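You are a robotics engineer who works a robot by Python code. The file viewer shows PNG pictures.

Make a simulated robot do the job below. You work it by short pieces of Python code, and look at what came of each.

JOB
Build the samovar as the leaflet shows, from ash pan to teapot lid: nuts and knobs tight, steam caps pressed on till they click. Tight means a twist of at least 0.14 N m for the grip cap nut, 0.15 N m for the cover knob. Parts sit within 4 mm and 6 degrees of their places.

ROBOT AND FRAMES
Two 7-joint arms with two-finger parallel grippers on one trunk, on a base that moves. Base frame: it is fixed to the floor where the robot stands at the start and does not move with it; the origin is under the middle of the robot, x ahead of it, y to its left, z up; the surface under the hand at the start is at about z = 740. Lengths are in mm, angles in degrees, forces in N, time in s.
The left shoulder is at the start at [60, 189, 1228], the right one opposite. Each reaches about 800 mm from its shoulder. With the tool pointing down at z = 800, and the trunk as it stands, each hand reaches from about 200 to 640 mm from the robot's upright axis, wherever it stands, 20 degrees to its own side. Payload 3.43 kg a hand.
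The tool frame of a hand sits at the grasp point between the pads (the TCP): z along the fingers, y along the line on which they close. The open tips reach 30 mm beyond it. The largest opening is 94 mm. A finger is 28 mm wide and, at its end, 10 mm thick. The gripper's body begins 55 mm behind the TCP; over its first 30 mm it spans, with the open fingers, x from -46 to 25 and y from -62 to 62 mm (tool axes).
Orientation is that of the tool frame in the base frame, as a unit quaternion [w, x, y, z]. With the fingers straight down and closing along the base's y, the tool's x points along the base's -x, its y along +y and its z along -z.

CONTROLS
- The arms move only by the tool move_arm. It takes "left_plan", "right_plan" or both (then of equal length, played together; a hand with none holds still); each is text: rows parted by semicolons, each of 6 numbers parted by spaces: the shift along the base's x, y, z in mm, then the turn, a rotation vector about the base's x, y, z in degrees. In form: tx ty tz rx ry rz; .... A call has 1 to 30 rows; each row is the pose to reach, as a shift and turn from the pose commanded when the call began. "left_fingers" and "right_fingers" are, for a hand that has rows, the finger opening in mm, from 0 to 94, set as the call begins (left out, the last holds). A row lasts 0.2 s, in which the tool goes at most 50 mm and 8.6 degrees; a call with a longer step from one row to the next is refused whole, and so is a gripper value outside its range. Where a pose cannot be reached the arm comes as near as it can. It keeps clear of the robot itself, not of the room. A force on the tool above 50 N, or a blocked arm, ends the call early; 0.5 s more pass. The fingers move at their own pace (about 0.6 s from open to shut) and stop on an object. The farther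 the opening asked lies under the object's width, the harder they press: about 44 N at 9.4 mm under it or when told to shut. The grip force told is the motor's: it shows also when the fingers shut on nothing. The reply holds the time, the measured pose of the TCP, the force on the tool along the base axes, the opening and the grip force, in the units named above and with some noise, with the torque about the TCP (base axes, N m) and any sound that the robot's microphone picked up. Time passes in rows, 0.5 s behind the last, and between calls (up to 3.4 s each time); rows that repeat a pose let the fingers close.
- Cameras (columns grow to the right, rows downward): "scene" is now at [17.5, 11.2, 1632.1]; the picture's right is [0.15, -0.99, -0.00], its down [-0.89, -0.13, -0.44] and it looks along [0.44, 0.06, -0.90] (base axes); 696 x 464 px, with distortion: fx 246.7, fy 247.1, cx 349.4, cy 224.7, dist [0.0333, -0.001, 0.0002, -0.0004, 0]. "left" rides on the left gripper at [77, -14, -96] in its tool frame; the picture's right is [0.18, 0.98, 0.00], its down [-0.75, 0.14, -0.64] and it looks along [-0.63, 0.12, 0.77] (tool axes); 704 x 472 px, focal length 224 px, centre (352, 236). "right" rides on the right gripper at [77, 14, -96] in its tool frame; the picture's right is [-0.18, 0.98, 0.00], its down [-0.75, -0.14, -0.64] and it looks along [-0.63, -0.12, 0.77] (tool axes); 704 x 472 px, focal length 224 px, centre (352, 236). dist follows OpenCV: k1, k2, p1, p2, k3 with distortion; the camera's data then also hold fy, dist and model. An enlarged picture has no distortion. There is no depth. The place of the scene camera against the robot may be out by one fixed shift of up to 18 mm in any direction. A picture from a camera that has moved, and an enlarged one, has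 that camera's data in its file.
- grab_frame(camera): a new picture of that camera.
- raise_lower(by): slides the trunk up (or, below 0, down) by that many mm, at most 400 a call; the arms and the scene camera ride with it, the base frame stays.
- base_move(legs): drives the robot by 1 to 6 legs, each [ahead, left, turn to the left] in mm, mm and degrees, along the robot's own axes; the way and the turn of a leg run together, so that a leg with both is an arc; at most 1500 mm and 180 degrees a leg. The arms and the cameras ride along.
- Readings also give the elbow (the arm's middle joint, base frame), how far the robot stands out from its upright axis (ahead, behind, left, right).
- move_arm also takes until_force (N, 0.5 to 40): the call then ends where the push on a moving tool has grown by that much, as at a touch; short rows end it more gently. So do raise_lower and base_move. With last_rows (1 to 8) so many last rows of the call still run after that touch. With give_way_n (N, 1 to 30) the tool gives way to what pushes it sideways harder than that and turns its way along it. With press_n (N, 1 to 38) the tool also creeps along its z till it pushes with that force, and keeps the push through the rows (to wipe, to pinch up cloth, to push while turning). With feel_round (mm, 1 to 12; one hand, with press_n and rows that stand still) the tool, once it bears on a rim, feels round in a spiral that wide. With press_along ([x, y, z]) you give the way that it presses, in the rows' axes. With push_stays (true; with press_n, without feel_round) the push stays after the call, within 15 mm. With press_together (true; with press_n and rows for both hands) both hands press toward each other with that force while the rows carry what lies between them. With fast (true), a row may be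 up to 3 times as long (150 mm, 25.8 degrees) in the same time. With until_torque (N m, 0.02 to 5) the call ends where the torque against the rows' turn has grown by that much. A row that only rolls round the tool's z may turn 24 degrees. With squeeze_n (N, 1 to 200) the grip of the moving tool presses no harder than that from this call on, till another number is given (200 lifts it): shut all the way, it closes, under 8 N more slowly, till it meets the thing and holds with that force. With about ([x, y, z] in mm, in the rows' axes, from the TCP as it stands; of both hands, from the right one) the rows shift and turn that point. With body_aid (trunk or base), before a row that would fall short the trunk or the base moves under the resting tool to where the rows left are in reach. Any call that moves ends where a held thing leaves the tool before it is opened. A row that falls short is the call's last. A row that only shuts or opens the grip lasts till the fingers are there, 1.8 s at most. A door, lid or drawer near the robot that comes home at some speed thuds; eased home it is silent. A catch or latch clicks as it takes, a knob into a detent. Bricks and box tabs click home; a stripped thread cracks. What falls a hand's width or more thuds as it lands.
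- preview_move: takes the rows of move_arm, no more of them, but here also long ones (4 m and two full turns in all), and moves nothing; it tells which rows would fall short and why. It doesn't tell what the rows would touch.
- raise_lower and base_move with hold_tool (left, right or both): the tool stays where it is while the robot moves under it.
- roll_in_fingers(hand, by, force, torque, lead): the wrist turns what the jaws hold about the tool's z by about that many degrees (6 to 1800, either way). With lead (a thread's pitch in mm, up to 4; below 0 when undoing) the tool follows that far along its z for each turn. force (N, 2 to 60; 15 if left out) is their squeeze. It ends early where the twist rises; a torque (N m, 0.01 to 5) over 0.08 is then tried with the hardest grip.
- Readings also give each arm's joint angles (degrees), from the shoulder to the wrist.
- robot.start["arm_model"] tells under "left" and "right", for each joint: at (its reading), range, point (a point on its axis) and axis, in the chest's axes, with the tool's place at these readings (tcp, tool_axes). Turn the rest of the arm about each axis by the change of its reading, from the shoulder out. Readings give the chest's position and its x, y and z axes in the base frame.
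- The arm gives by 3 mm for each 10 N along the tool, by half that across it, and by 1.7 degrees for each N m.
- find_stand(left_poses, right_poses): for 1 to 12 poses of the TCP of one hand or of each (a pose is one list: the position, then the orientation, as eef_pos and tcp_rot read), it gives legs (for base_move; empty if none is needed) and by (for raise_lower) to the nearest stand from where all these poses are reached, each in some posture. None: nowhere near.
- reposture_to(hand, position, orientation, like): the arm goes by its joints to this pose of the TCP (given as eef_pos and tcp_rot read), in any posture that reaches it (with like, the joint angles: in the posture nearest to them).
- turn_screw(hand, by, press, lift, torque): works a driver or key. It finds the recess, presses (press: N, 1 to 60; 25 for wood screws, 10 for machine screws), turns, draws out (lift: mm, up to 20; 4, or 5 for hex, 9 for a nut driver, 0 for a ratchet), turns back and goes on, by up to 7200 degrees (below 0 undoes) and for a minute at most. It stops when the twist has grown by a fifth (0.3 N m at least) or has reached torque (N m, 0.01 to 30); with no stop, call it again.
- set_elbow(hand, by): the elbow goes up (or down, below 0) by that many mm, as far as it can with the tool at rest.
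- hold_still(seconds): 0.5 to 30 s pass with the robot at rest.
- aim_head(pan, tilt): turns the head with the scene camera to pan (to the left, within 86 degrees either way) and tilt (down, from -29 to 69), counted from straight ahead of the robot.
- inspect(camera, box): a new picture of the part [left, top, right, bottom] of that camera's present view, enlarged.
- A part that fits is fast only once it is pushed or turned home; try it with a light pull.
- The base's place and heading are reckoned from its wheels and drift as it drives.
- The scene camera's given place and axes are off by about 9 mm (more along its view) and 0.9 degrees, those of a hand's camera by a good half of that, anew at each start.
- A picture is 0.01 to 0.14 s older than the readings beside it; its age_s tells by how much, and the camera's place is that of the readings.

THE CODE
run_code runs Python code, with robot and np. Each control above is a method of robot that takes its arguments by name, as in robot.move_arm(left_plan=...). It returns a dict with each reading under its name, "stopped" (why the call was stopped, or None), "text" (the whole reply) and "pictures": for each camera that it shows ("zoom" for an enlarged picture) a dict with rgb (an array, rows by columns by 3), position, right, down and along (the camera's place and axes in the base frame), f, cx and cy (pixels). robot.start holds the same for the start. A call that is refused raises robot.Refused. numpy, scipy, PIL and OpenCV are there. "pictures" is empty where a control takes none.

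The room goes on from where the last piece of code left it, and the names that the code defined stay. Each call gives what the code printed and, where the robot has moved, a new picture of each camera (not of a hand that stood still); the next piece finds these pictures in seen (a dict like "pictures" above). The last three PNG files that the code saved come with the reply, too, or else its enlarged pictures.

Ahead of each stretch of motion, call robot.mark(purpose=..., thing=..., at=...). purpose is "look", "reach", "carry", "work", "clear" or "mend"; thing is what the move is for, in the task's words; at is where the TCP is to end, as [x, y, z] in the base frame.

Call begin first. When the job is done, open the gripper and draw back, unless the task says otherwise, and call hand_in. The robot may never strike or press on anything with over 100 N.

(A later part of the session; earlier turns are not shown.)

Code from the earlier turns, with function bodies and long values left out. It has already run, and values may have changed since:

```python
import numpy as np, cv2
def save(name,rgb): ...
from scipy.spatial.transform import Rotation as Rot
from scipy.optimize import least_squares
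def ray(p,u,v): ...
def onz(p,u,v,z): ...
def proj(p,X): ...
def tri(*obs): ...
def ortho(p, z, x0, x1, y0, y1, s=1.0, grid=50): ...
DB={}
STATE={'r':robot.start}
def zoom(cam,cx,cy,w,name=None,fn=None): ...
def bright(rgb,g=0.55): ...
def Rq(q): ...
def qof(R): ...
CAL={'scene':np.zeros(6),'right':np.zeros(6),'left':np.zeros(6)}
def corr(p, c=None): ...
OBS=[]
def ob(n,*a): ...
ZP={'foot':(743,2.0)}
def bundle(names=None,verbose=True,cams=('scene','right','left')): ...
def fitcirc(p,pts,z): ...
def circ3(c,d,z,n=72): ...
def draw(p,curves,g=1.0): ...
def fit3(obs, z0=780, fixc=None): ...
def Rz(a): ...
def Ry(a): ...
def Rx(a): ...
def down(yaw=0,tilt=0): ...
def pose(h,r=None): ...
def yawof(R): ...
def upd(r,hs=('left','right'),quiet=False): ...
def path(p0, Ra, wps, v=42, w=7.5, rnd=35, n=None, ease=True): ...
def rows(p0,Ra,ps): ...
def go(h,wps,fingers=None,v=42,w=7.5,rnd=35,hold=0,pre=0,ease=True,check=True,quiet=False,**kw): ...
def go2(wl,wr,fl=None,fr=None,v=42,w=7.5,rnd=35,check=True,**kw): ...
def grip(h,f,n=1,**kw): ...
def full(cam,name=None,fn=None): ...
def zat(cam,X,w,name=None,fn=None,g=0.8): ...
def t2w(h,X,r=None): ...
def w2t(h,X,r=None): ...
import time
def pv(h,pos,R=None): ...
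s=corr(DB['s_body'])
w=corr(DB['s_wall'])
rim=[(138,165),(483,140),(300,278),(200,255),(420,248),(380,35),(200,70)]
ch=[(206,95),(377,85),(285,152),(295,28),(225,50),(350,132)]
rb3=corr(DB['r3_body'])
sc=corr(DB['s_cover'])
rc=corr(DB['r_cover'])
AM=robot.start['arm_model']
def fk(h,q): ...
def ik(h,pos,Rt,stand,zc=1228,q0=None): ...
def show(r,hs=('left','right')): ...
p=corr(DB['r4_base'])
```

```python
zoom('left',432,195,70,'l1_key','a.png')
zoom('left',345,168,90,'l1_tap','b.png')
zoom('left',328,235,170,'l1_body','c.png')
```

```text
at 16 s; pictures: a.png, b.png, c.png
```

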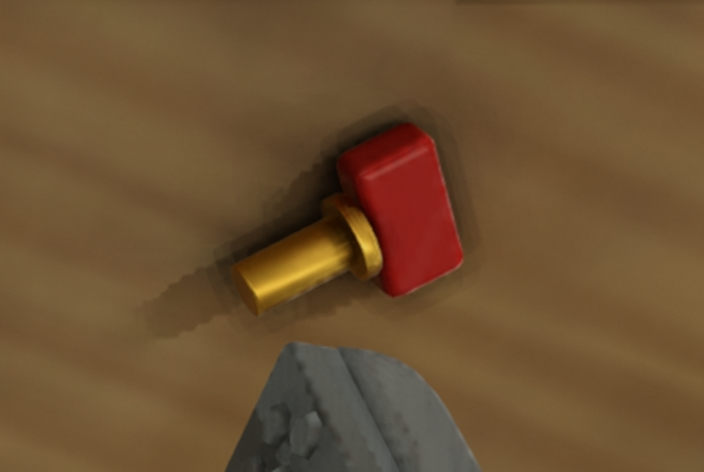

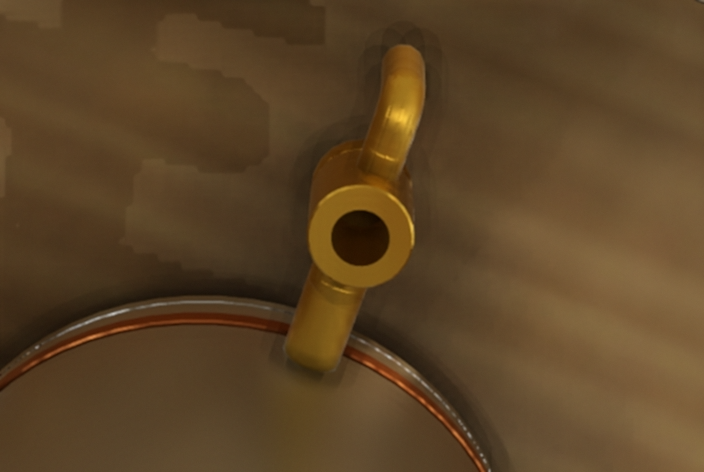

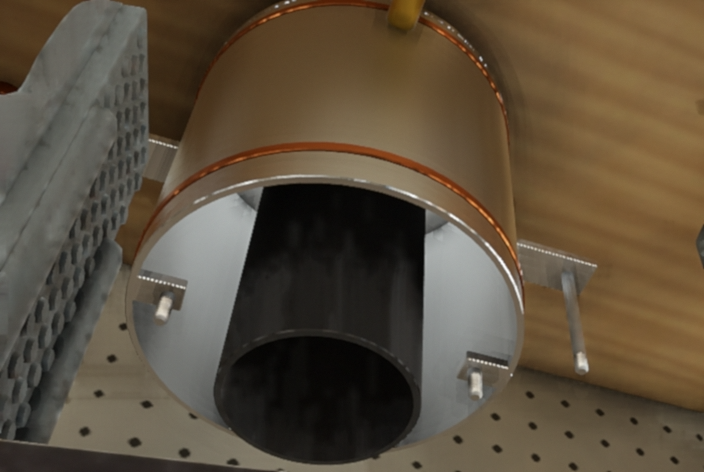

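```python
zoom('left',150,130,230,'l1_cover','a.png')
zoom('left',610,60,180,'l1_crown','b.png')
save('c.png',ortho(corr(full('left','l1_full')),741,300,1000,-100,950,1.0))
```

```text
at 16 s; pictures: a.png, b.png, c.png
```

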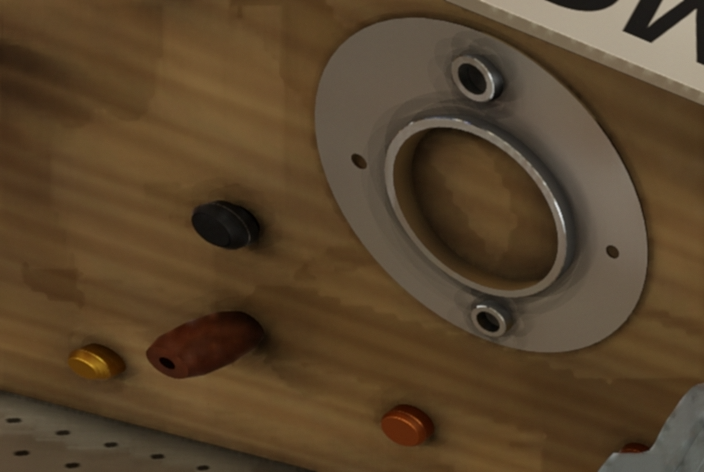

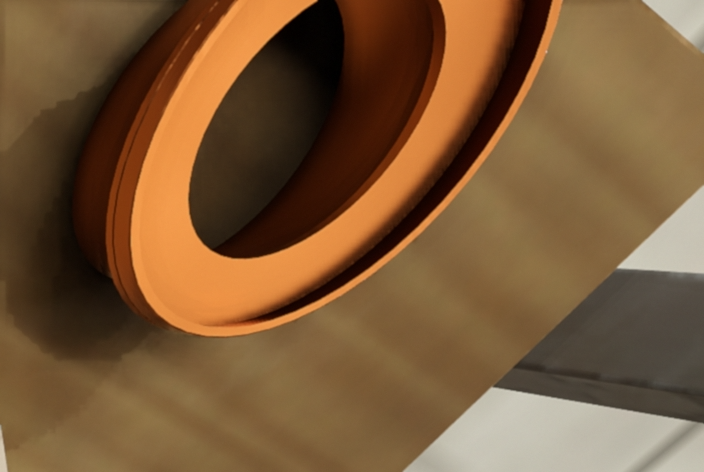

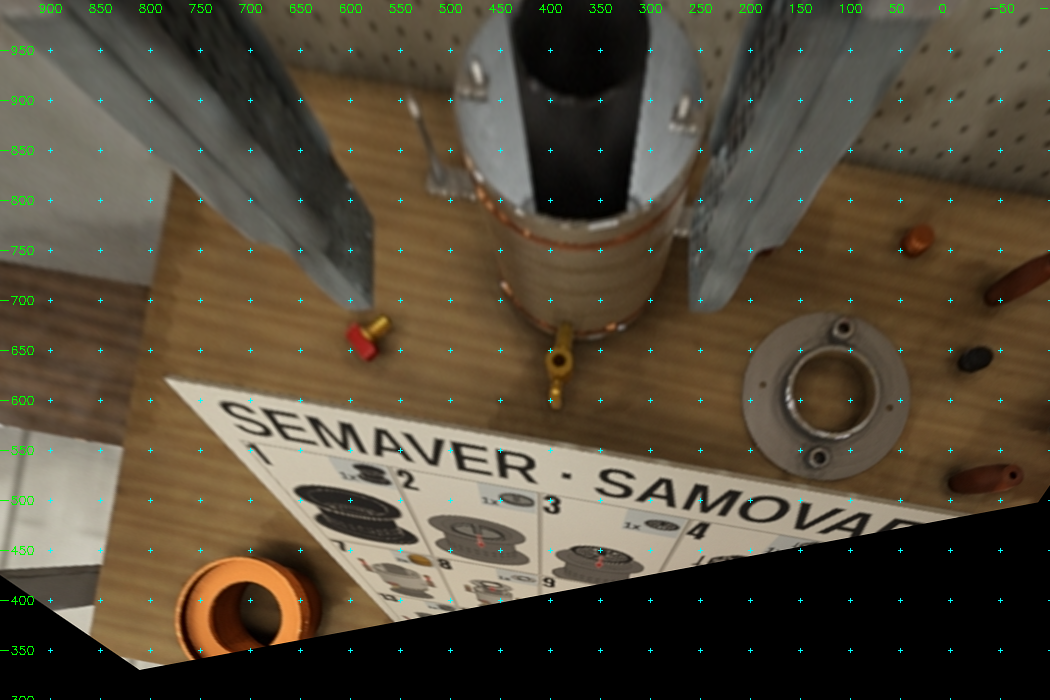

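```python
zoom('scene',250,130,130,None,'a.png')
zoom('scene',150,205,130,None,'b.png')
p=zoom('left',440,260,200,None,'c.png')
```

```text
at 16 s; pictures: a.png, b.png, c.png
```

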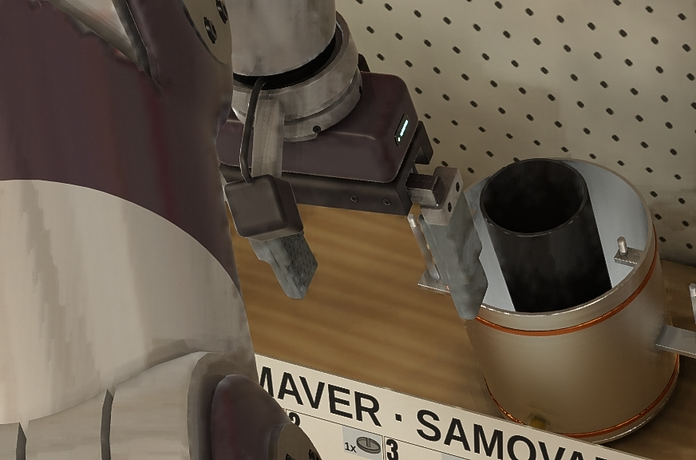

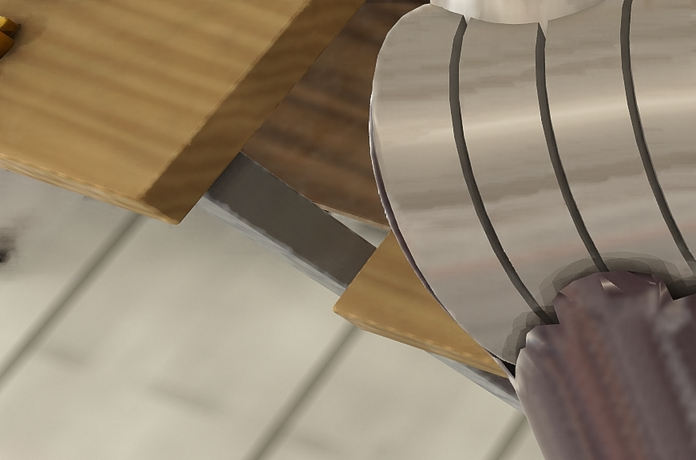

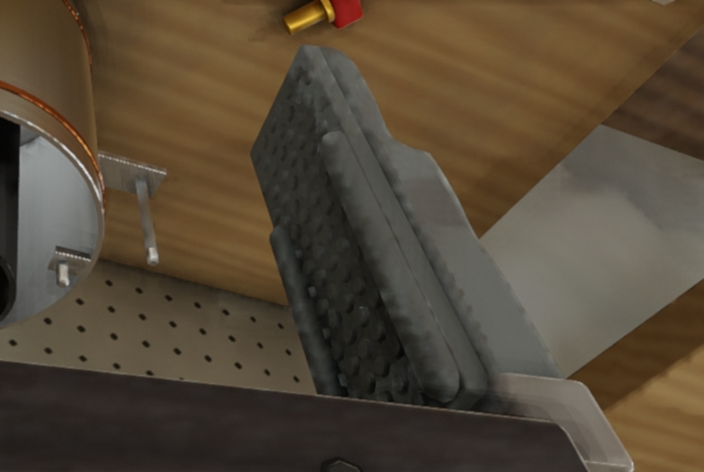

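```python
for n,uv in [('holeR',(358,161)),('holeL',(613,251)),('nozN',(474,76)),('nozF',(488,318)),('knobL',(214,232)),('gripF',(166.5,362)),('capR',(404,430))]: ob(n,'l1_cover',uv)
ob('nutL','l1_cover',(85,366),'l_far',(73,244),'s_wall',(377,237))
ob('pinL','l1_body',(582,369),'s_body',(96,121)); ob('studL','l1_body',(477,394),'s_body',(175,96)); ob('studR','l1_body',(161,319),'s_body',(432,157))
ob('pinLb','l1_body',(567,272),'s_body',(134,219)); ob('pinRb','s_body',(560,327),'r3_body',(347,352))
cal,P=bundle(); CAL.update(cal)
s=corr(DB['s_body']); l=corr(DB['l1_body']); lt=corr(DB['l1_tap']); lk=corr(DB['l1_key'])
print('chimney',fit3([(s,ch),(l,[(214,385),(422,405),(315,329),(320,464),(245,345),(395,355)])],937))
print('rim',fit3([(s,rim),(l,[(126,295),(524,310),(320,176),(190,210),(450,205),(160,385),(490,400)])],900))
for z in (770,780,790): print('tap',z,fitcirc(lt,[(331,238),(390,238),(360,210),(360,266)],z),fitcirc(lt,[(308,237),(415,237),(361,185),(361,288)],z), 'spout end',onz(lt,404,50,z-30).round(1))
print('key top face',[onz(lk,u,v,754).round(1) for u,v in [(358,182),(430,140),(463,262),(395,295)]])
print('stem end',onz(lk,246,290,748).round(1),'collar',onz(lk,352,236,748).round(1),'stem w',np.linalg.norm(onz(lk,233,266,748)-onz(lk,259,315,748)),'collar w',np.linalg.norm(onz(lk,332,195,748)-onz(lk,372,279,748)))
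lc0=corr(DB['l_corner']); lc1=corr(DB['l1_crown'])
print('crown rim',fit3([(lc0,[(345,97),(426,160),(210,361),(140,295),(330,300),(220,150)]),(lc1,[(132,240),(215,337),(400,250),(555,30),(175,100)])],780))
print('crown hole',fit3([(lc0,[(305,157),(349,192),(220,312),(180,270),(300,272),(230,192)]),(lc1,[(189,195),(240,258),(380,190),(445,40),(240,70)])],775))
print('crown foot',fitcirc(lc0,[(108,250),(150,170),(230,120)],741),fitcirc(lc1,[(73,200),(90,262),(110,100),(180,10)],741))
```

```text
scene [-3.5   1.64  2.65 -0.6  -0.03  0.01]
right [ 0.63  1.37 -0.38 -0.31 -0.78 -0.15]
left [-0.59 -1.23 -0.22  0.1  -0.06  0.11]
capL [756.7 186.7 755. ]
capR [755.6  39.4 754.3]
foot [478.1 104.8 742.9]
gratepost [ 602.4 -364.7  767.5]
gripF [701.8 -41.  797.3]
gripN [516.8  -6.9 796.2]
holeL [614.7 189.  743.1]
holeR [591.8  62.5 744.3]
knobL [636.7 -13.2 762.7]
knobR [ 664.9 -229.7  761.7]
nozF [664.9 114.1 753.6]
nozN [539.7 137.8 752.9]
nutL [ 740.  -136.6  757.4]
nutR [ 692.2 -430.3  754.7]
panpost [ 422.4 -348.8  774.1]
pinL [751.4 482.1 885.3]
pinLb [746.4 479.7 827.5]
pinRb [717.7 255.9 818.3]
spout [ 565.1 -249.7  813.5]
studL [744.6 433.1 912.9]
studR [726.8 307.3 910.8]
rms 0.39425044460774883
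chimney (array([736.1, 370.6, 933.5,  77.7]), 1.8)
rim (array([739.3, 370.2, 894.5, 160. ]), 2.61)
tap 770 (array([628.4, 390. ]), np.float64(13.6), np.float64(0.04)) (array([628.2, 390.2]), np.float64(24.9), np.float64(0.01)) spout end [594.2 393.9 740. ]
tap 780 (array([624.2, 389.5]), np.float64(13.3), np.float64(0.04)) (array([623.9, 389.7]), np.float64(24.2), np.float64(0.01)) spout end [591.1 393.4 750. ]
tap 790 (array([619.9, 389. ]), np.float64(12.9), np.float64(0.04)) (array([619.7, 389.2]), np.float64(23.6), np.float64(0.01)) spout end [587.9 392.8 760. ]
key top face [array([647.6, 570.1, 754. ]), array([636.2, 580.4, 754. ]), array([660.8, 598.9, 754. ]), array([670.8, 588.4, 754. ])]
stem end [678.5 560.2 748. ] collar [662.2 576.9 748. ] stem w 14.266984713391585 collar w 23.518425994386465
crown rim (array([389.8, 678. , 782.1, 111.7]), 4.28)
crown hole (array([390.8, 674.8, 779.2,  67.5]), 3.51)
crown foot (array([392.6, 673.1]), np.float64(90.0), np.float64(0.0)) (array([391. , 672.7]), np.float64(87.7), np.float64(0.65))
at 16 s; pictures: none, as the robot has not moved
```

```python
t0=time.time()
for x,y in [(200,-100),(230,-100),(260,-100),(300,-100),(340,-100),(230,-230),(260,-260),(300,-300),(0,-330),(0,-370),(0,-420)]:
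    yaw=np.degrees(np.arctan2(y+189,x-58))
    print(x,y,pv('right',[x,y,70],down(yaw))[60:330]); 
print(time.time()-t0)
```

```text
200 -100 t the robot's body; short by 511.0 mm and 29.0 degrees; no clear posture reaches the last pose from here; with body_aid the robot looks for a place from which the rows are in reach)
230 -100 t the robot's body; short by 517.0 mm and 27.0 degrees; no clear posture reaches the last pose from here; with body_aid the robot looks for a place from which the rows are in reach)
260 -100 t the robot's body; short by 522.0 mm and 26.0 degrees; no clear posture reaches the last pose from here; with body_aid the robot looks for a place from which the rows are in reach)
300 -100 t the robot's body; short by 525.0 mm and 24.0 degrees; no clear posture reaches the last pose from here; with body_aid the robot looks for a place from which the rows are in reach)
340 -100 t the robot's body; short by 528.0 mm and 22.0 degrees; the last pose is in reach with the trunk moved by -500.0 mm; with body_aid the robot looks for a place from which the rows are in reach)
230 -230 t the robot's body; short by 510.0 mm and 3.0 degrees; no clear posture reaches the last pose from here; with body_aid the robot looks for a place from which the rows are in reach)
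260 -260 t the robot's body; short by 515.0 mm and 0.0 degrees; no clear posture reaches the last pose from here; with body_aid the robot looks for a place from which the rows are in reach)
300 -300 t the robot's body; short by 518.0 mm and 3.0 degrees; the last pose is in reach with the trunk moved by -500.0 mm; with body_aid the robot looks for a place from which the rows are in reach)
0 -330 t the robot's body; short by 518.0 mm and 51.0 degrees; the last pose is in reach with the trunk moved by -450.0 mm; with body_aid the robot looks for a place from which the rows are in reach)
0 -370 t the robot's body; short by 519.0 mm and 49.0 degrees; the last pose is in reach with the trunk moved by -450.0 mm; with body_aid the robot looks for a place from which the rows are in reach)
0 -420 t the robot's body; short by 522.0 mm and 47.0 degrees; the last pose is in reach with the trunk moved by -500.0 mm; with body_aid the robot looks for a place from which the rows are in reach)
8.567561626434326
at 16 s; pictures: scene
```

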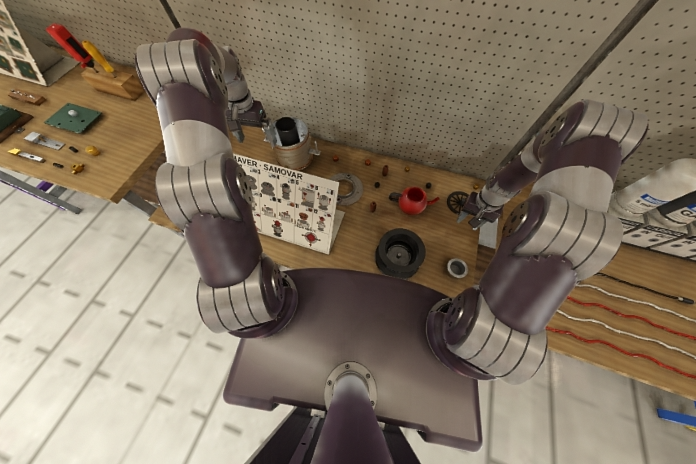

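```python
def ok(h,pos,R): 
    t=pv(h,pos,R); return ('every row is in reach' in t), t
for x in (205,225,245,265):
    print(x,[(z,ok('right',[x,-40,z],down(0))[0]) for z in (880,910,930,950,980,1020,1060)])
for x,y in [(310,-150),(320,-150),(330,-150),(310,-220),(290,-220),(270,-280),(200,-300),(200,-330),(100,-300),(100,-315)]:
    yaw=0 if x>280 else -90
    t=pv('right',[x,y,70],down(yaw)); print(x,y,yaw,'no clear' not in t)
zoom('scene',170,225,60,'s_leg','a.png')
```

```text
205 [(880, True), (910, True), (930, False), (950, False), (980, False), (1020, False), (1060, False)]
225 [(880, True), (910, True), (930, False), (950, False), (980, False), (1020, False), (1060, True)]
245 [(880, True), (910, True), (930, False), (950, False), (980, False), (1020, False), (1060, True)]
265 [(880, True), (910, True), (930, True), (950, False), (980, False), (1020, True), (1060, True)]
310 -150 0 False
320 -150 0 False
330 -150 0 False
310 -220 0 False
290 -220 0 False
270 -280 -90 True
200 -300 -90 False
200 -330 -90 True
100 -300 -90 False
100 -315 -90 True
at 16 s; pictures: scene, a.png
```

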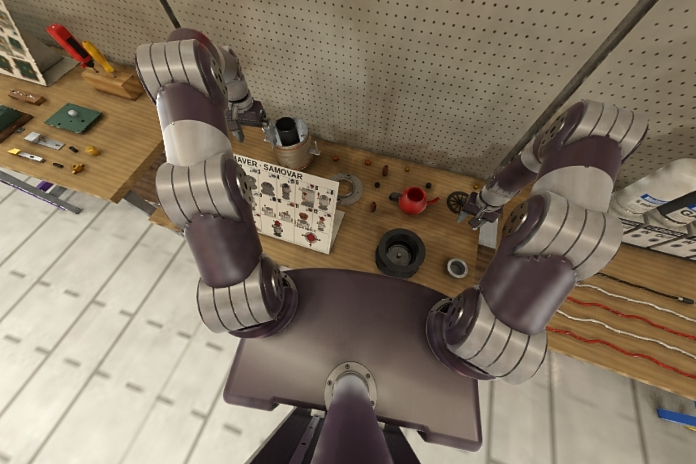

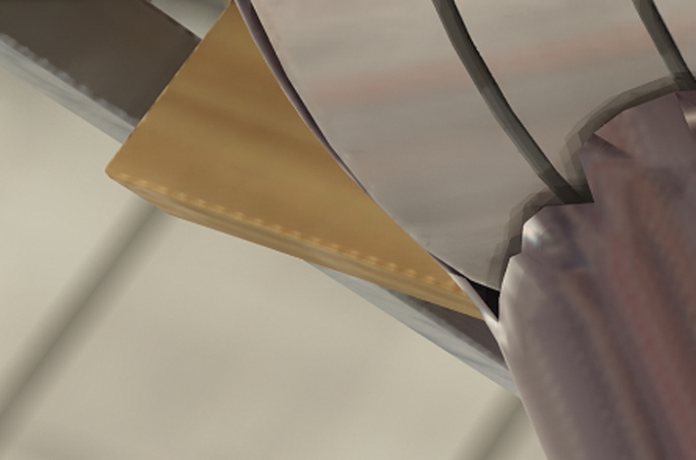

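```python
TY=-9.4; TD=Rz(TY).apply([1,0,0]); TL=Rz(TY).apply([0,1,0])
def tab(X): return np.array([np.dot(X,TD),np.dot(X,TL),X[2]]).round(1)
def unz(p,W=704,H=472,f=224.3):
    q=dict(p); q['f']=f; q['cx']=352.; q['cy']=236.; return q
v1=corr(unz(DB['r1_pan'])); v2=corr(unz(DB['r2_pan'])); v3=corr(unz(DB['r3_base'])); v4=corr(unz(DB['r4_base'])); v5=corr(full('right')); l1=corr(DB['l1_full'])
for z in (0,150,300):
    print(z,'near',[tab(onz(p,*uv,z))[0] for p,uv in [(v1,(200,55)),(v2,(100,58)),(v3,(30,114)),(v4,(30,115)),(v5,(200,114)),(l1,(610,182))]],
      'far',[tab(onz(p,*uv,z))[0] for p,uv in [(v1,(245,186)),(v2,(170,198)),(v3,(90,213)),(v4,(100,213)),(v5,(265,209)),(l1,(540,240))]])
print('table corner L',tab(onz(corr(DB['l_corner']),597,204,741)),'R back',tab(onz(corr(DB['s_grate']),650,73,741)))
print(DB['r1_pan']['cx'],DB['r1_pan']['f'])
```

```text
0 near [np.float64(403.5), np.float64(399.8), np.float64(438.0), np.float64(439.0), np.float64(392.0), np.float64(443.3)] far [np.float64(883.0), np.float64(897.8), np.float64(912.0), np.float64(913.2), np.float64(865.9), np.float64(904.1)]
150 near [np.float64(402.3), np.float64(399.2), np.float64(412.2), np.float64(412.3), np.float64(395.6), np.float64(437.1)] far [np.float64(806.1), np.float64(812.5), np.float64(814.3), np.float64(814.9), np.float64(798.0), np.float64(838.3)]
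300 near [np.float64(401.1), np.float64(398.6), np.float64(386.3), np.float64(385.6), np.float64(399.3), np.float64(430.9)] far [np.float64(729.2), np.float64(727.2), np.float64(716.6), np.float64(716.5), np.float64(730.1), np.float64(772.6)]
table corner L [204.4 907.5 741. ] R back [ 804.  -348.8  741. ]
335.4 928.7
at 16 s; pictures: none, as the robot has not moved
```

```python
def tcp_for(tip,R,L=30): return np.array(tip,float)-L*R.as_matrix()[:,2]
for tilt in (8,10,12,14):
    R=down(-19,tilt); T=tcp_for([602.6,-364.7,752],R); T2=tcp_for([327.5,-122,802],R); T3=tcp_for([327.5,-122,860],R)
    print(tilt,T.round(1),ik('right',T,R,(2.7,-1.2,0),1232),pv('right',T,R)[:100],'|',pv('right',T2,R)[:60],'|',pv('right',T3,R)[:60])
zat('right',[602,-364,755],90,'r5_grate','a.png',0.6)
zat('right',[620,-200,780],200,'r5_pot','b.png',0.7)
```

```text
8 [ 598.7 -363.3  781.7] (array([ 18., 107.,   4.,  12.,  -0.,  50.,   1.]), 0.0) every row is in reach | every row is in reach | every row is in reach
10 [ 597.7 -363.   781.5] (array([ 18., 101.,  16.,   6.,  -0.,  47.,   1.]), 0.0) every row is in reach | every row is in reach | every row is in reach
12 [ 596.7 -362.7  781.3] (array([18., 93., 20., 17., -0., 38.,  2.]), 0.0) every row is in reach | every row is in reach | every row is in reach
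14 [ 595.7 -362.3  781.1] (array([18., 90., 20., 25., -1., 31.,  2.]), 0.0) every row is in reach | every row is in reach | every row is in reach
at 16 s; pictures: scene, a.png, b.png
```

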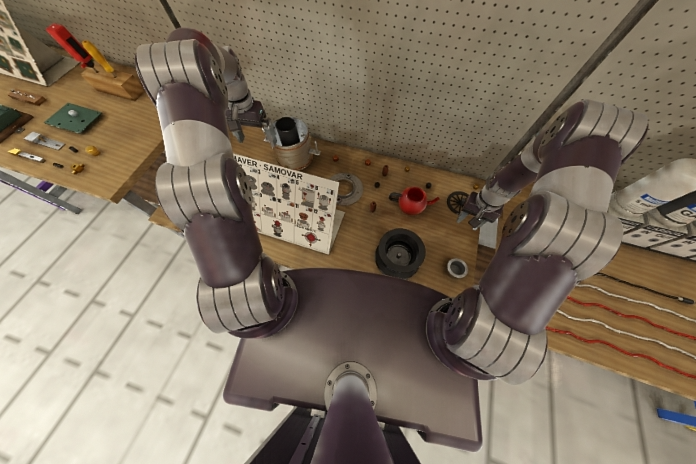

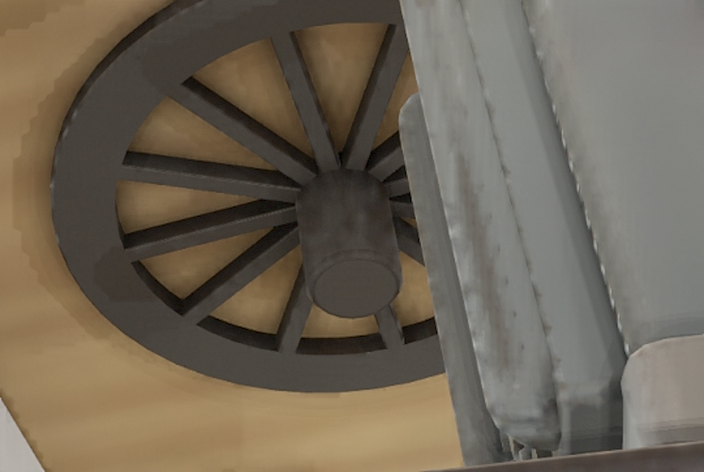

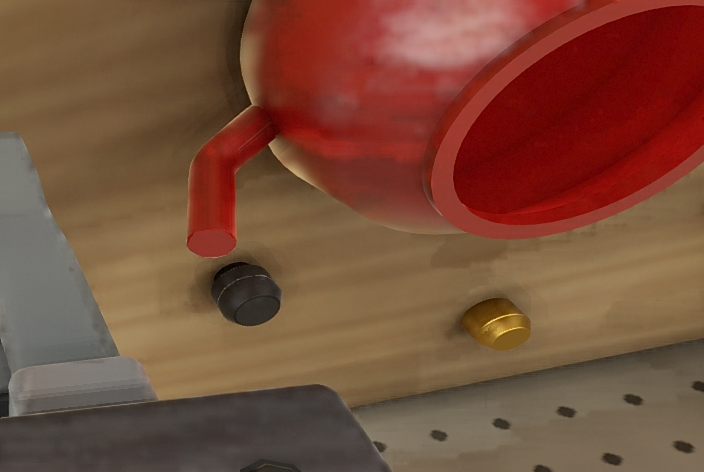

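```python
ob('gratepost','r5_grate',(356,288)); ob('spout','r5_pot',(211.5,243)); ob('knobR','r5_pot',(256,310)); ob('nutL','r5_pot',(513,337))
cal,P=bundle(verbose=False); CAL.update(cal); print({k:P[k].round(1) for k in ('gratepost','spout','knobR','nutL')})
RG=down(-19,12); T=tcp_for([*P['gratepost'][:2],752],RG)
r=go('right',[(T+[-12,4,62],RG),(T+[0,0,32],RG)])
zat('right',P['gratepost'],150,'r6_grate','a.png',0.6)
```

```text
{'gratepost': array([ 602. , -363. ,  768.7]), 'spout': array([ 566. , -248.2,  812.2]), 'knobR': array([ 666.1, -228.2,  760.1]), 'nutL': array([ 740.7, -135.6,  756.4])}
t 18.0 stopped: None | robot [2.7, -1.2, -0.0] chest z 1232.1
right [ 599.1 -359.4  811.7] yaw -18.9 z [ 0.192 -0.07  -0.979] F [0.3, -0.6, 0.5] T [-0.01, 0.01, 0.0] open 44.4 grip 0.2 q [17.6, 89.1, 2.6, 47.0, -0.6, 29.4, 1.9]
   right joints allow a turn about the tool's z of: [170.0, -170.0]
at 18 s; pictures: scene, right, a.png
```

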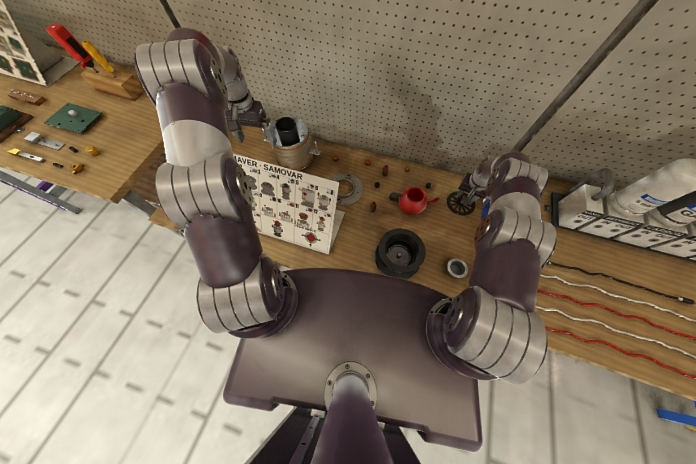

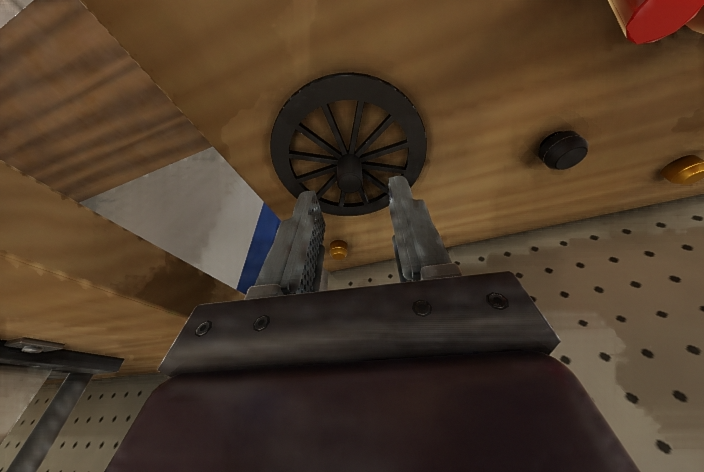

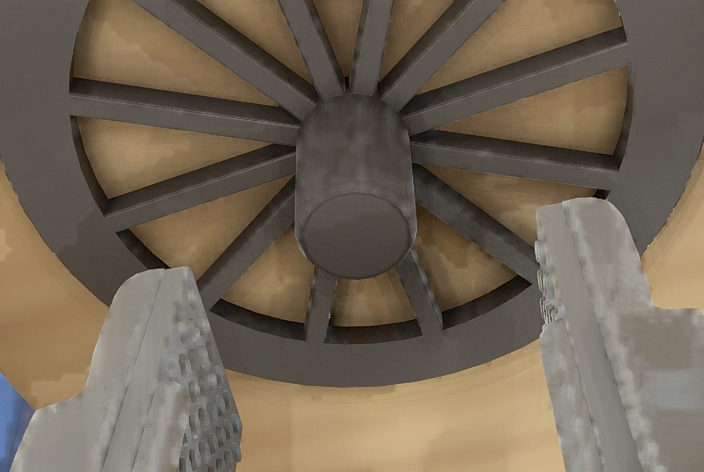

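```python
ob('gratepost','r6_grate',(356.5,236))
cal,P=bundle(verbose=False); CAL.update(cal); print(CAL['right'].round(2),{k:P[k].round(1) for k in ('gratepost','spout','knobR','nutL')})
p=corr(DB['r6_grate']); print('inner ring',[fitcirc(p,[(70,75),(105,215),(215,310),(370,340),(530,285),(627,70),(615,185)],z) for z in (745,748)])
zoom('right',345,255,110,'r6_nut','a.png')
zoom('right',625,180,160,'r6_knob','b.png')
```

```text
[ 1.63  1.44  0.15 -0.29 -0.73 -0.2 ] {'gratepost': array([ 603.1, -363.2,  767.2]), 'spout': array([ 566.1, -248.3,  811.7]), 'knobR': array([ 666.2, -228.2,  759.7]), 'nutL': array([ 740.4, -135.7,  756.2])}
inner ring [(array([ 602.2, -362.8]), np.float64(88.7), np.float64(0.64)), (array([ 600.4, -361.9]), np.float64(86.9), np.float64(0.63))]
at 18 s; pictures: a.png, b.png
```

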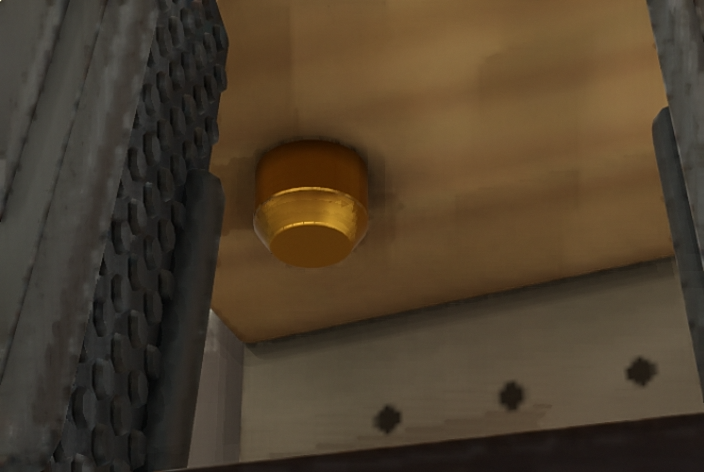

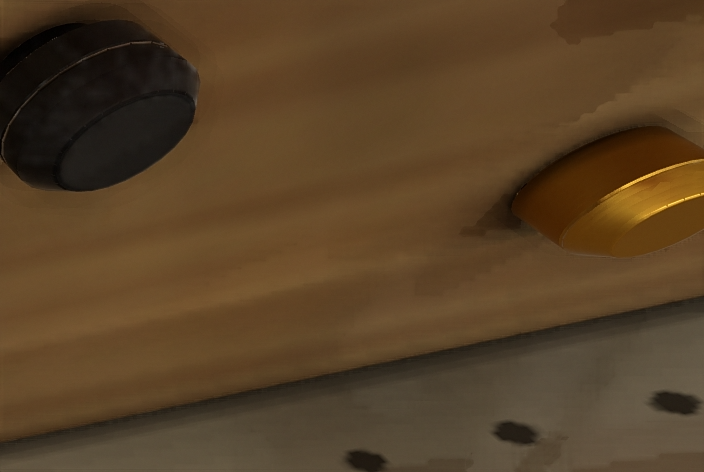

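```python
ob('nutR','r6_nut',(310.5,245)); ob('knobR','r6_knob',(126,143))
cal,P=bundle(verbose=False); CAL.update(cal); print(CAL['right'].round(2),{k:P[k].round(1) for k in ('gratepost','nutR','knobR','nutL')})
p=corr(DB['r6_nut']); c=P['nutR']
print('nut dia',fitcirc(p,[(253,222),(369,222),(312,188)],c[2]-5),'base',onz(p,312,140,740).round(1),'corner',tab(onz(p,244,343,740)))
T=tcp_for([602.8,-363.1,752],RG)
r=go('right',[(T,RG)],v=25)
r=grip('right',0)
G0=pose('right'); gr_t=w2t('right',[602.8,-363.1,740]); print('grate bottom in tool',gr_t.round(1))
robot.mark(purpose='carry',thing='grate',at=[322,-120,832])
T2=np.array([327.7,-121.8,852])-RG.apply(gr_t)
r=go('right',[(G0[0]+[-30,5,115],RG),(T2+[30,-25,5],RG),(T2,RG)],rnd=60)
zoom('right',352,165,300,'r7_base','a.png')
```

```text
[ 2.76 -0.38 -0.84 -0.36 -0.57 -0.31] {'gratepost': array([ 600.6, -360.1,  769. ]), 'nutR': array([ 689.2, -425.3,  756.8]), 'knobR': array([ 659.8, -226.1,  764.8]), 'nutL': array([ 737.6, -133. ,  757.3])}
nut dia (array([ 689.3, -425.4]), np.float64(20.3), np.float64(0.0)) base [ 682.5 -421.1  740. ] corner [ 803.1 -345.4  740. ]
t 19.8 stopped: None | robot [2.7, -1.2, -0.0] chest z 1232.1
right [ 594.8 -361.9  781.8] yaw -19.0 z [ 0.196 -0.067 -0.978] F [0.2, -1.1, 0.5] T [0.01, -0.01, 0.0] open 44.4 grip 0.1 q [18.0, 95.3, 1.5, 41.6, -0.1, 29.4, 1.1]
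   right joints allow a turn about the tool's z of: [170.0, -170.0]
t 20.5 stopped: None | robot [2.7, -1.2, -0.0] chest z 1232.1
right [ 595.1 -361.4  781.4] yaw -19.0 z [ 0.196 -0.069 -0.978] F [-0.8, 0.2, 1.1] T [0.02, -0.13, 0.0] open 16.7 grip 43.3 q [17.9, 95.6, 1.3, 41.3, -0.3, 29.7, 1.3]
   right_mean force: [-0.2, 0.23, 0.41] | right joints allow a turn about the tool's z of: [170.0, -170.0]
grate bottom in tool [ 0.9  1.  42.1]
t 24.3 stopped: None | robot [2.7, -1.2, -0.0] chest z 1234.3
right [ 322.6 -117.9  893.3] yaw -19.0 z [ 0.199 -0.065 -0.978] F [-0.4, 0.0, -2.0] T [-0.01, 0.03, 0.01] open 16.7 grip 44.1 q [-20.8, -4.7, 96.2, 76.5, -72.6, 8.0, 111.7]
   right joints allow a turn about the tool's z of: [60.0, -360.0]
at 24 s; pictures: scene, right, a.png
```

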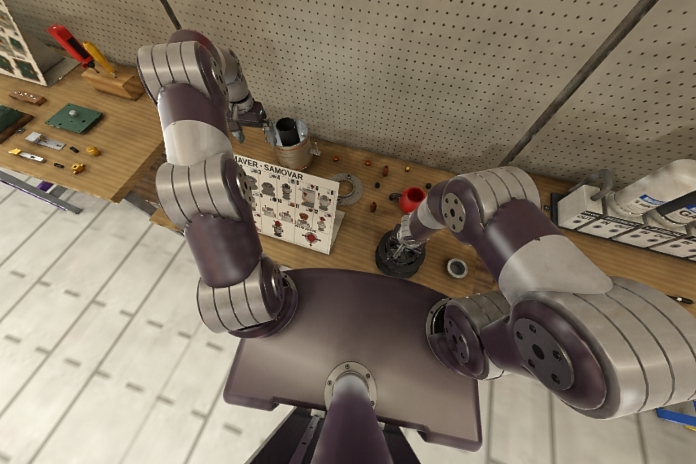

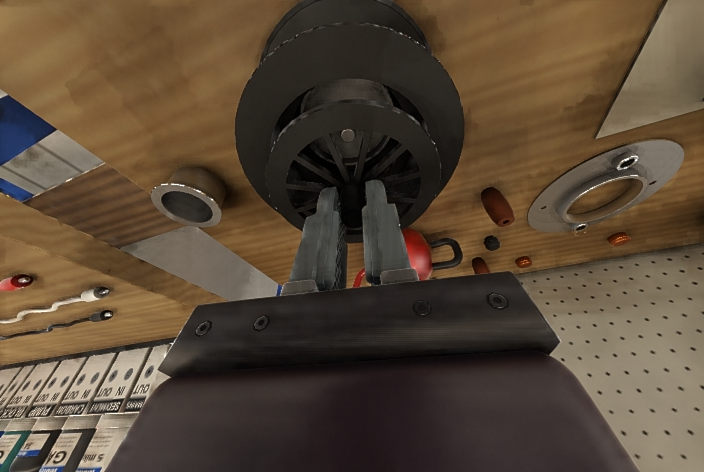

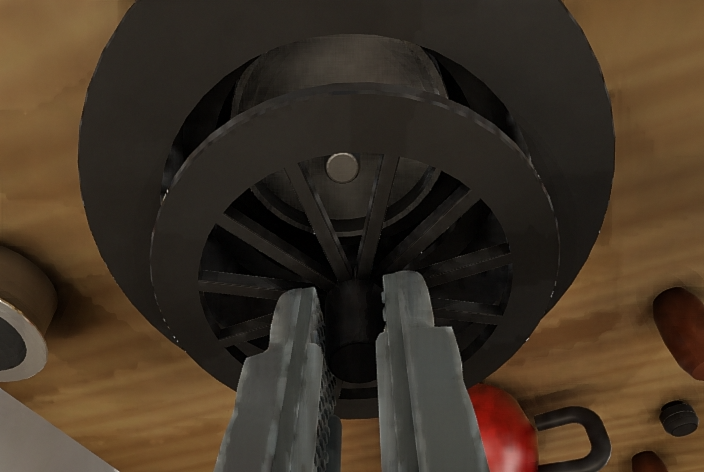

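```python
def bundle(names=None,verbose=True,cams=('scene','right','left')):
    obs=[o for o in OBS if names is None or o[0] in names]
    pts=sorted(set(o[0] for o in obs))
    key=lambda pn:(DB[pn]['cam'],)+tuple(np.round(DB[pn]['position'],0))
    views=sorted(set(key(o[1]) for o in obs)); vi={k:i for i,k in enumerate(views)}
    X0=[tri(*[(corr(DB[o[1]]),o[2],o[3]) for o in obs if o[0]==n])[0] for n in pts]
    nc=len(cams); nv=len(views)
    x0=np.concatenate([CAL[c] for c in cams]+[np.zeros(6*nv)]+X0)
    pri={'scene':np.array([10,10,12,.55,.55,.55]),'right':np.array([2.8,2.8,3.5,.32,.32,.32]),'left':np.array([2.8,2.8,3.5,.32,.32,.32])}
    def unpack(x):
        return {c:x[6*i:6*i+6] for i,c in enumerate(cams)},x[6*nc:6*nc+6*nv].reshape(-1,6),{n:x[6*nc+6*nv+3*i:6*nc+6*nv+3*i+3] for i,n in enumerate(pts)}
    def res(x):
        cal,V,P=unpack(x); r=[]; cache={}
        for n,pn,u,v in obs:
            if pn not in cache: cache[pn]=corr(DB[pn],cal[DB[pn]['cam']]+V[vi[key(pn)]])
            p=cache[pn]; r+=list((proj(p,P[n])[0]-[u,v])/p['f']/0.001)
        for c in cams: r+=list(cal[c]/pri[c])
        r+=list((V/np.array([.8,.8,.8,.1,.1,.1])).ravel())
        for n,(z,s) in ZP.items():
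            if n in P: r.append((P[n][2]-z)/s)
        return np.array(r)
    s=least_squares(res,x0,loss='soft_l1',f_scale=1.5); cal,V,P=unpack(s.x)
    if verbose:
        for c in cal: print(c,cal[c].round(2))
        print({n:list(P[n].round(1)) for n in P}.__repr__().replace('np.float64',''))
        rr=s.fun[:2*len(obs)].reshape(-1,2); print('rms',np.sqrt(np.mean(rr**2)),[(obs[i][:2],rr[i].round(1)) for i in np.argsort(-np.abs(rr).max(1))[:3]])
        for k in views: print(k[0],np.array(k[1:]),V[vi[k]].round(2))
    return cal,P
cal,P=bundle(); CAL.update(cal)
p=corr(DB['r7_base'])
go_=[(150,260),(559,255),(350,94),(230,130),(480,125),(165,310),(545,310),(345,418)]
gi=[(198,275),(511,260),(350,153),(240,197),(465,185),(215,335),(495,325)]
for z in (853,856,859): print(z,fitcirc(p,go_,z),fitcirc(p,gi,z))
bo=[(78,150),(615,150),(135,0),(562,0),(110,275),(580,280),(180,343),(530,337)]; bi=[(164,180),(340,34),(230,73),(480,75),(522,135)]
for z in (830,833): print(z,fitcirc(p,bo,z),fitcirc(p,bi,z))
print('pan post',onz(p,343,166,782).round(1))
```

```text
scene [-2.89  0.71  3.91 -0.67 -0.11 -0.  ]
right [ 0.22  0.04  1.8  -0.31 -0.34 -0.07]
left [ 0.29 -2.01 -1.24  0.1  -0.1   0.14]
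{'capL': [(753.5), (187.2), (757.0)], 'capR': [(752.7), (40.7), (755.9)], 'foot': [(476.7), (105.5), (743.6)], 'gratepost': [(600.4), (-362.0), (769.1)], 'gripF': [(699.2), (-39.5), (798.6)], 'gripN': [(515.7), (-5.8), (796.1)], 'holeL': [(612.6), (189.9), (744.4)], 'holeR': [(589.9), (63.4), (745.2)], 'knobL': [(634.6), (-12.2), (763.6)], 'knobR': [(662.4), (-227.9), (762.5)], 'nozF': [(662.7), (115.0), (754.9)], 'nozN': [(538.0), (138.6), (753.8)], 'nutL': [(737.6), (-135.5), (758.4)], 'nutR': [(689.4), (-427.1), (755.5)], 'panpost': [(422.2), (-347.0), (774.1)], 'pinL': [(753.3), (483.6), (882.6)], 'pinLb': [(747.3), (480.7), (825.4)], 'pinRb': [(714.5), (256.1), (820.0)], 'spout': [(564.6), (-248.2), (812.2)], 'studL': [(745.5), (433.8), (911.4)], 'studR': [(726.1), (307.3), (910.4)]}
rms 0.4071011713752748 [(('capR', 'l1_cover'), array([-0.6,  1.5])), (('knobL', 'l1_cover'), array([ 0.3, -1.1])), (('holeL', 'l1_cover'), array([ 0.7, -1. ]))]
left [ 357.  367. 1122.] [ 0.19 -0.07  0.04  0.02 -0.01 -0.02]
left [ 463.  371. 1162.] [-0.17 -0.08 -0.11 -0.01  0.    0.03]
right [ 252. -108.  988.] [-0.01 -0.   -0.09 -0.02 -0.01  0.03]
right [ 302. -337. 1182.] [-0.56 -0.12  0.16  0.02 -0.08 -0.03]
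right [ 345. -332.  949.] [ 0.64  0.17  0.04 -0.    0.04 -0.02]
right [ 373. -288.  993.] [-0.05  0.23 -0.53 -0.02  0.02  0.02]
right [ 513. -316.  892.] [ 0.02 -0.27  0.51 -0.01 -0.01 -0.02]
scene [  18.   11. 1632.] [-0.08  0.03  0.04 -0.03 -0.02 -0.02]
scene [  18.   12. 1632.] [ 0.06 -0.02 -0.03  0.01  0.01  0.02]
853 (array([ 333.7, -122.6]), np.float64(117.2), np.float64(0.8)) (array([ 333.7, -123.2]), np.float64(92.0), np.float64(0.29))
856 (array([ 331.3, -121.4]), np.float64(114.3), np.float64(0.78)) (array([ 331.4, -122. ]), np.float64(89.7), np.float64(0.29))
859 (array([ 328.9, -120.3]), np.float64(111.4), np.float64(0.76)) (array([ 329. , -120.8]), np.float64(87.5), np.float64(0.28))
830 (array([ 330., -121.]), np.float64(161.4), np.float64(2.15)) (array([ 328.8, -121.1]), np.float64(115.4), np.float64(0.43))
833 (array([ 328.1, -120. ]), np.float64(158.1), np.float64(2.1)) (array([ 326.9, -120.2]), np.float64(113.0), np.float64(0.42))
pan post [ 328.  -122.1  782. ]
at 24 s; pictures: none, as the robot has not moved
```

```python
p0,_=pose('right'); TG=p0+[-0.9,0,0]
r=go('right',[(TG+[0,0,-16],RG)],v=20)
r=go('right',[(TG+[0,0,-70],RG)],v=9,until_force=4,ease=False)
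print(TG)
zoom('right',352,165,400,'r8_base','a.png')
```

```text
t 25.3 stopped: None | robot [2.7, -1.2, -0.0] chest z 1234.3
right [ 318.7 -119.9  877.9] yaw -19.0 z [ 0.198 -0.067 -0.978] F [0.2, 0.0, -2.4] T [-0.01, 0.02, -0.02] open 16.7 grip 43.7 q [-20.5, 0.1, 96.5, 74.1, -92.2, 7.6, 131.1]
   right joints allow a turn about the tool's z of: [40.0, -360.0]
t 28.1 stopped: stopped in row 7 (right hand): the force on the tool changed by as much as was asked; the commanded pose now lies on the row's line, as far along as the tool got | robot [2.7, -1.2, -0.0] chest z 1234.2
right [ 320.9 -118.2  831.6] yaw -19.0 z [ 0.196 -0.069 -0.978] F [0.5, 0.1, -1.3] T [0.0, 0.04, 0.01] open 16.7 grip 44.2 q [-20.8, 14.6, 96.1, 64.2, -119.0, 8.7, 158.5]
   right joints allow a turn about the tool's z of: [20.0, -360.0]
[ 321.7 -117.9  893.3]
at 28 s; pictures: scene, right, a.png
```

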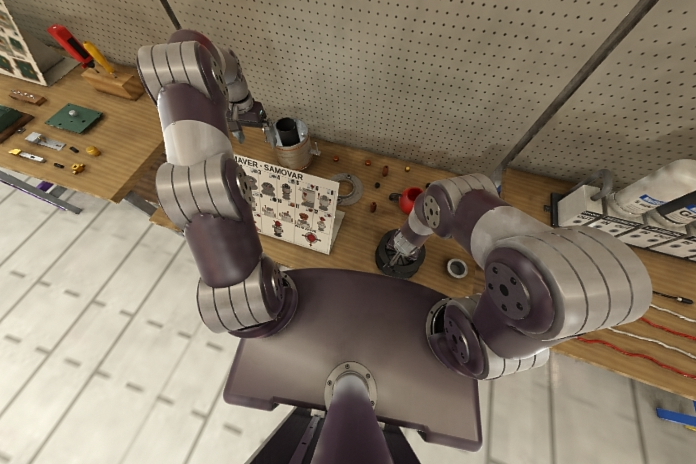

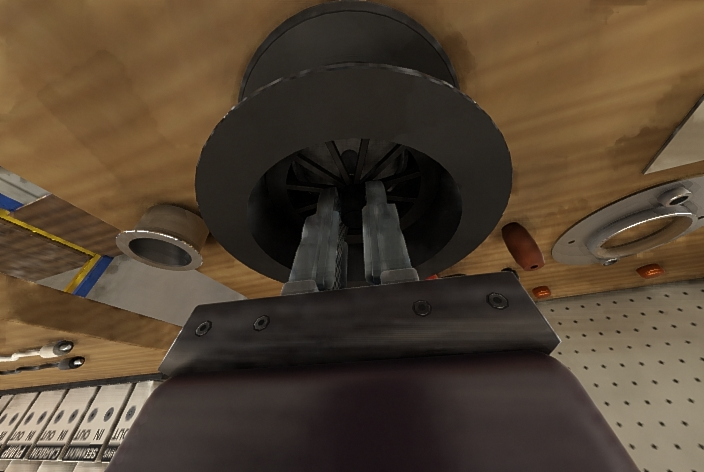

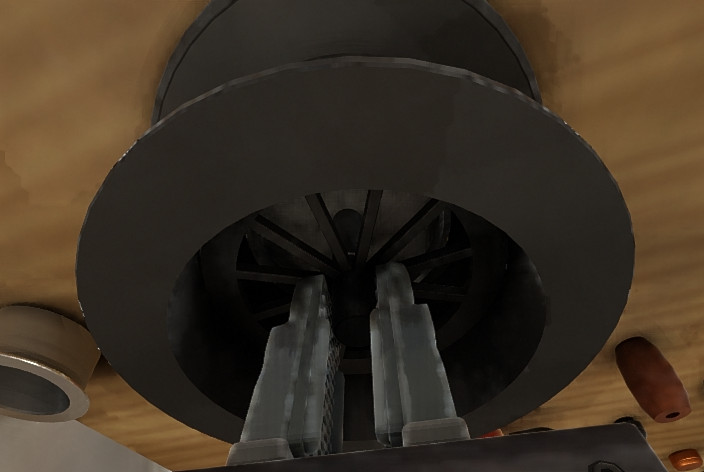

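```python
robot.mark(purpose='clear',thing='grate',at=[325,-119,915])
p0,_=pose('right')
r=go('right',[(p0+[2,0,45],RG),(p0+[12,0,90],down(-8,6))],fingers=40,pre=1)
zat('right',[328,-121,800],260,'r9_base','a.png',0.55)
```

```text
t 30.0 stopped: None | robot [2.7, -1.2, -0.0] chest z 1234.3
right [ 334.  -118.9  921.7] yaw -8.2 z [ 0.101 -0.017 -0.995] F [-0.3, -0.4, 0.0] T [-0.02, -0.01, -0.02] open 39.7 grip 0.1 q [-16.2, 16.1, 59.3, 100.3, -114.4, 2.7, 138.6]
   right joints allow a turn about the tool's z of: [140.0, -360.0]
at 30 s; pictures: scene, right, a.png
```

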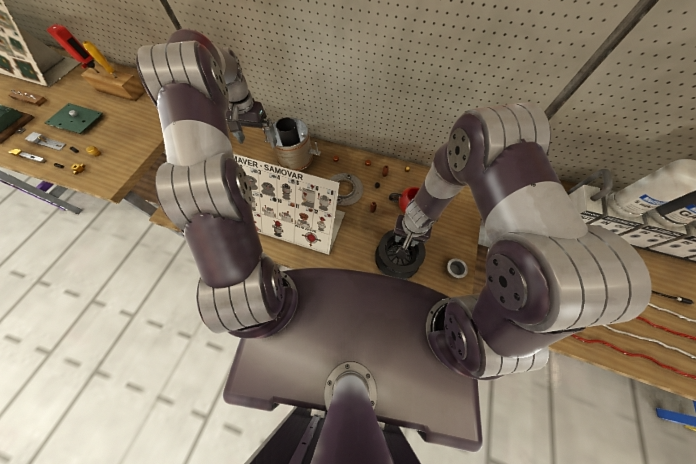

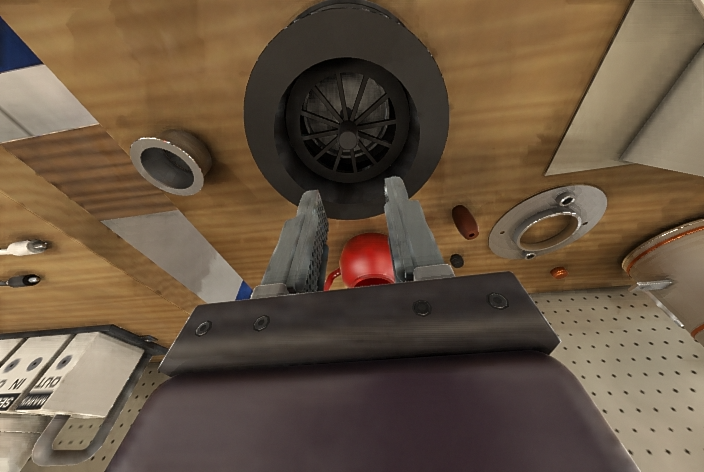

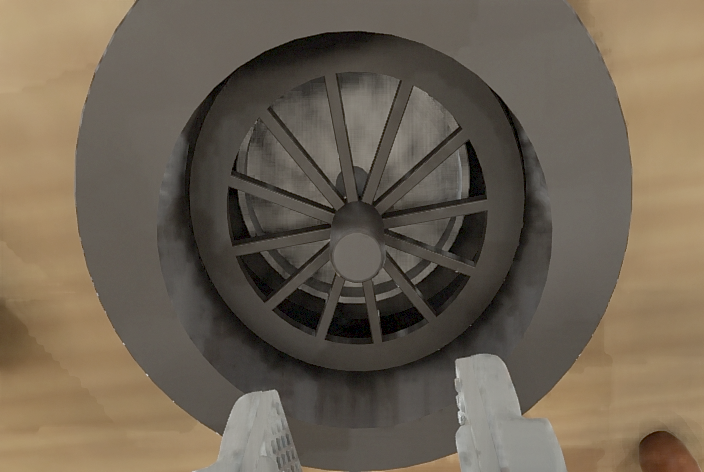

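```python
p=corr(DB['r9_base'])
print('grate',fitcirc(p,[(228,205),(487,210),(358,71),(357,344),(262,115),(455,120)],796),'post',onz(p,357,256,818).round(1))
print('bore',fitcirc(p,[(157,230),(552,228),(355,31),(356,429),(215,90),(495,90)],830))
robot.mark(purpose='reach',thing='body',at=[735,370,922])
r=go('right',[([420,-90,1020],down(8)),([520,-10,1050],down(28))],fingers=94,rnd=70)
```

```text
grate (array([ 327.9, -119.1]), np.float64(87.3), np.float64(0.28)) post [ 327.8 -119.4  818. ]
bore (array([ 328.5, -119.9]), np.float64(116.3), np.float64(0.22))
t 33.3 stopped: None | robot [2.7, -1.2, -0.0] chest z 1236.5
right [ 519.6  -11.6 1051.3] yaw 28.2 z [-0.004  0.001 -1.   ] F [0.7, -1.0, -0.3] T [0.0, -0.03, 0.01] open 93.9 grip 0.1 q [-21.1, 50.7, -0.7, 82.0, 0.4, 48.2, -7.4]
   right joints allow a turn about the tool's z of: [180.0, -160.0]
at 33 s; pictures: scene, right
```

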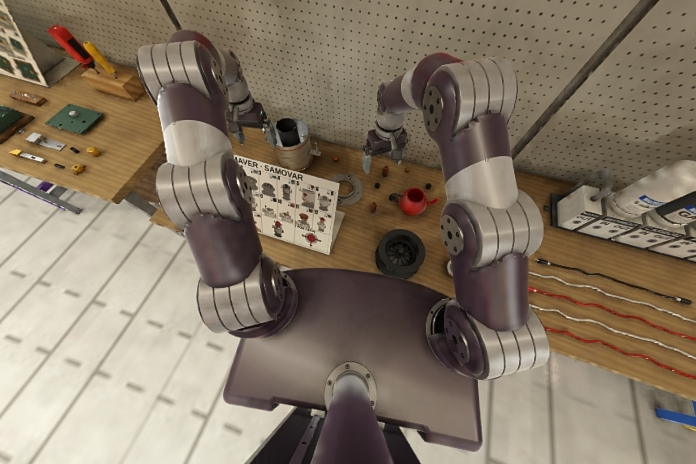

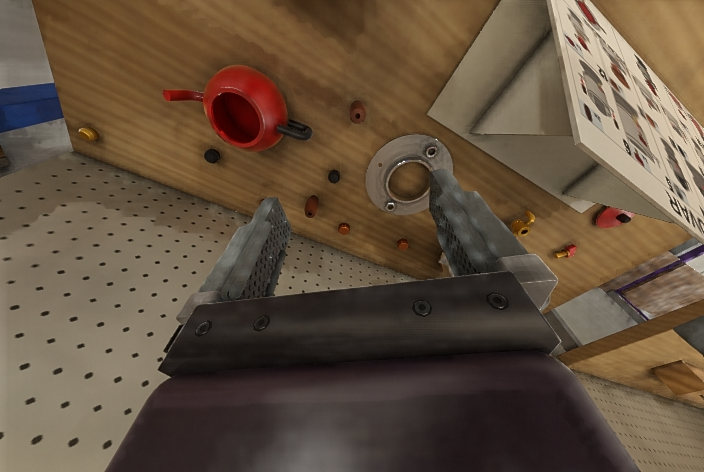

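```python
zoom('right',580,225,150,'r10_lid','a.png')
zoom('right',240,115,170,'r10_pot','b.png')
zoom('right',380,185,190,'r10_cover','c.png')
```

```text
at 33 s; pictures: a.png, b.png, c.png
```

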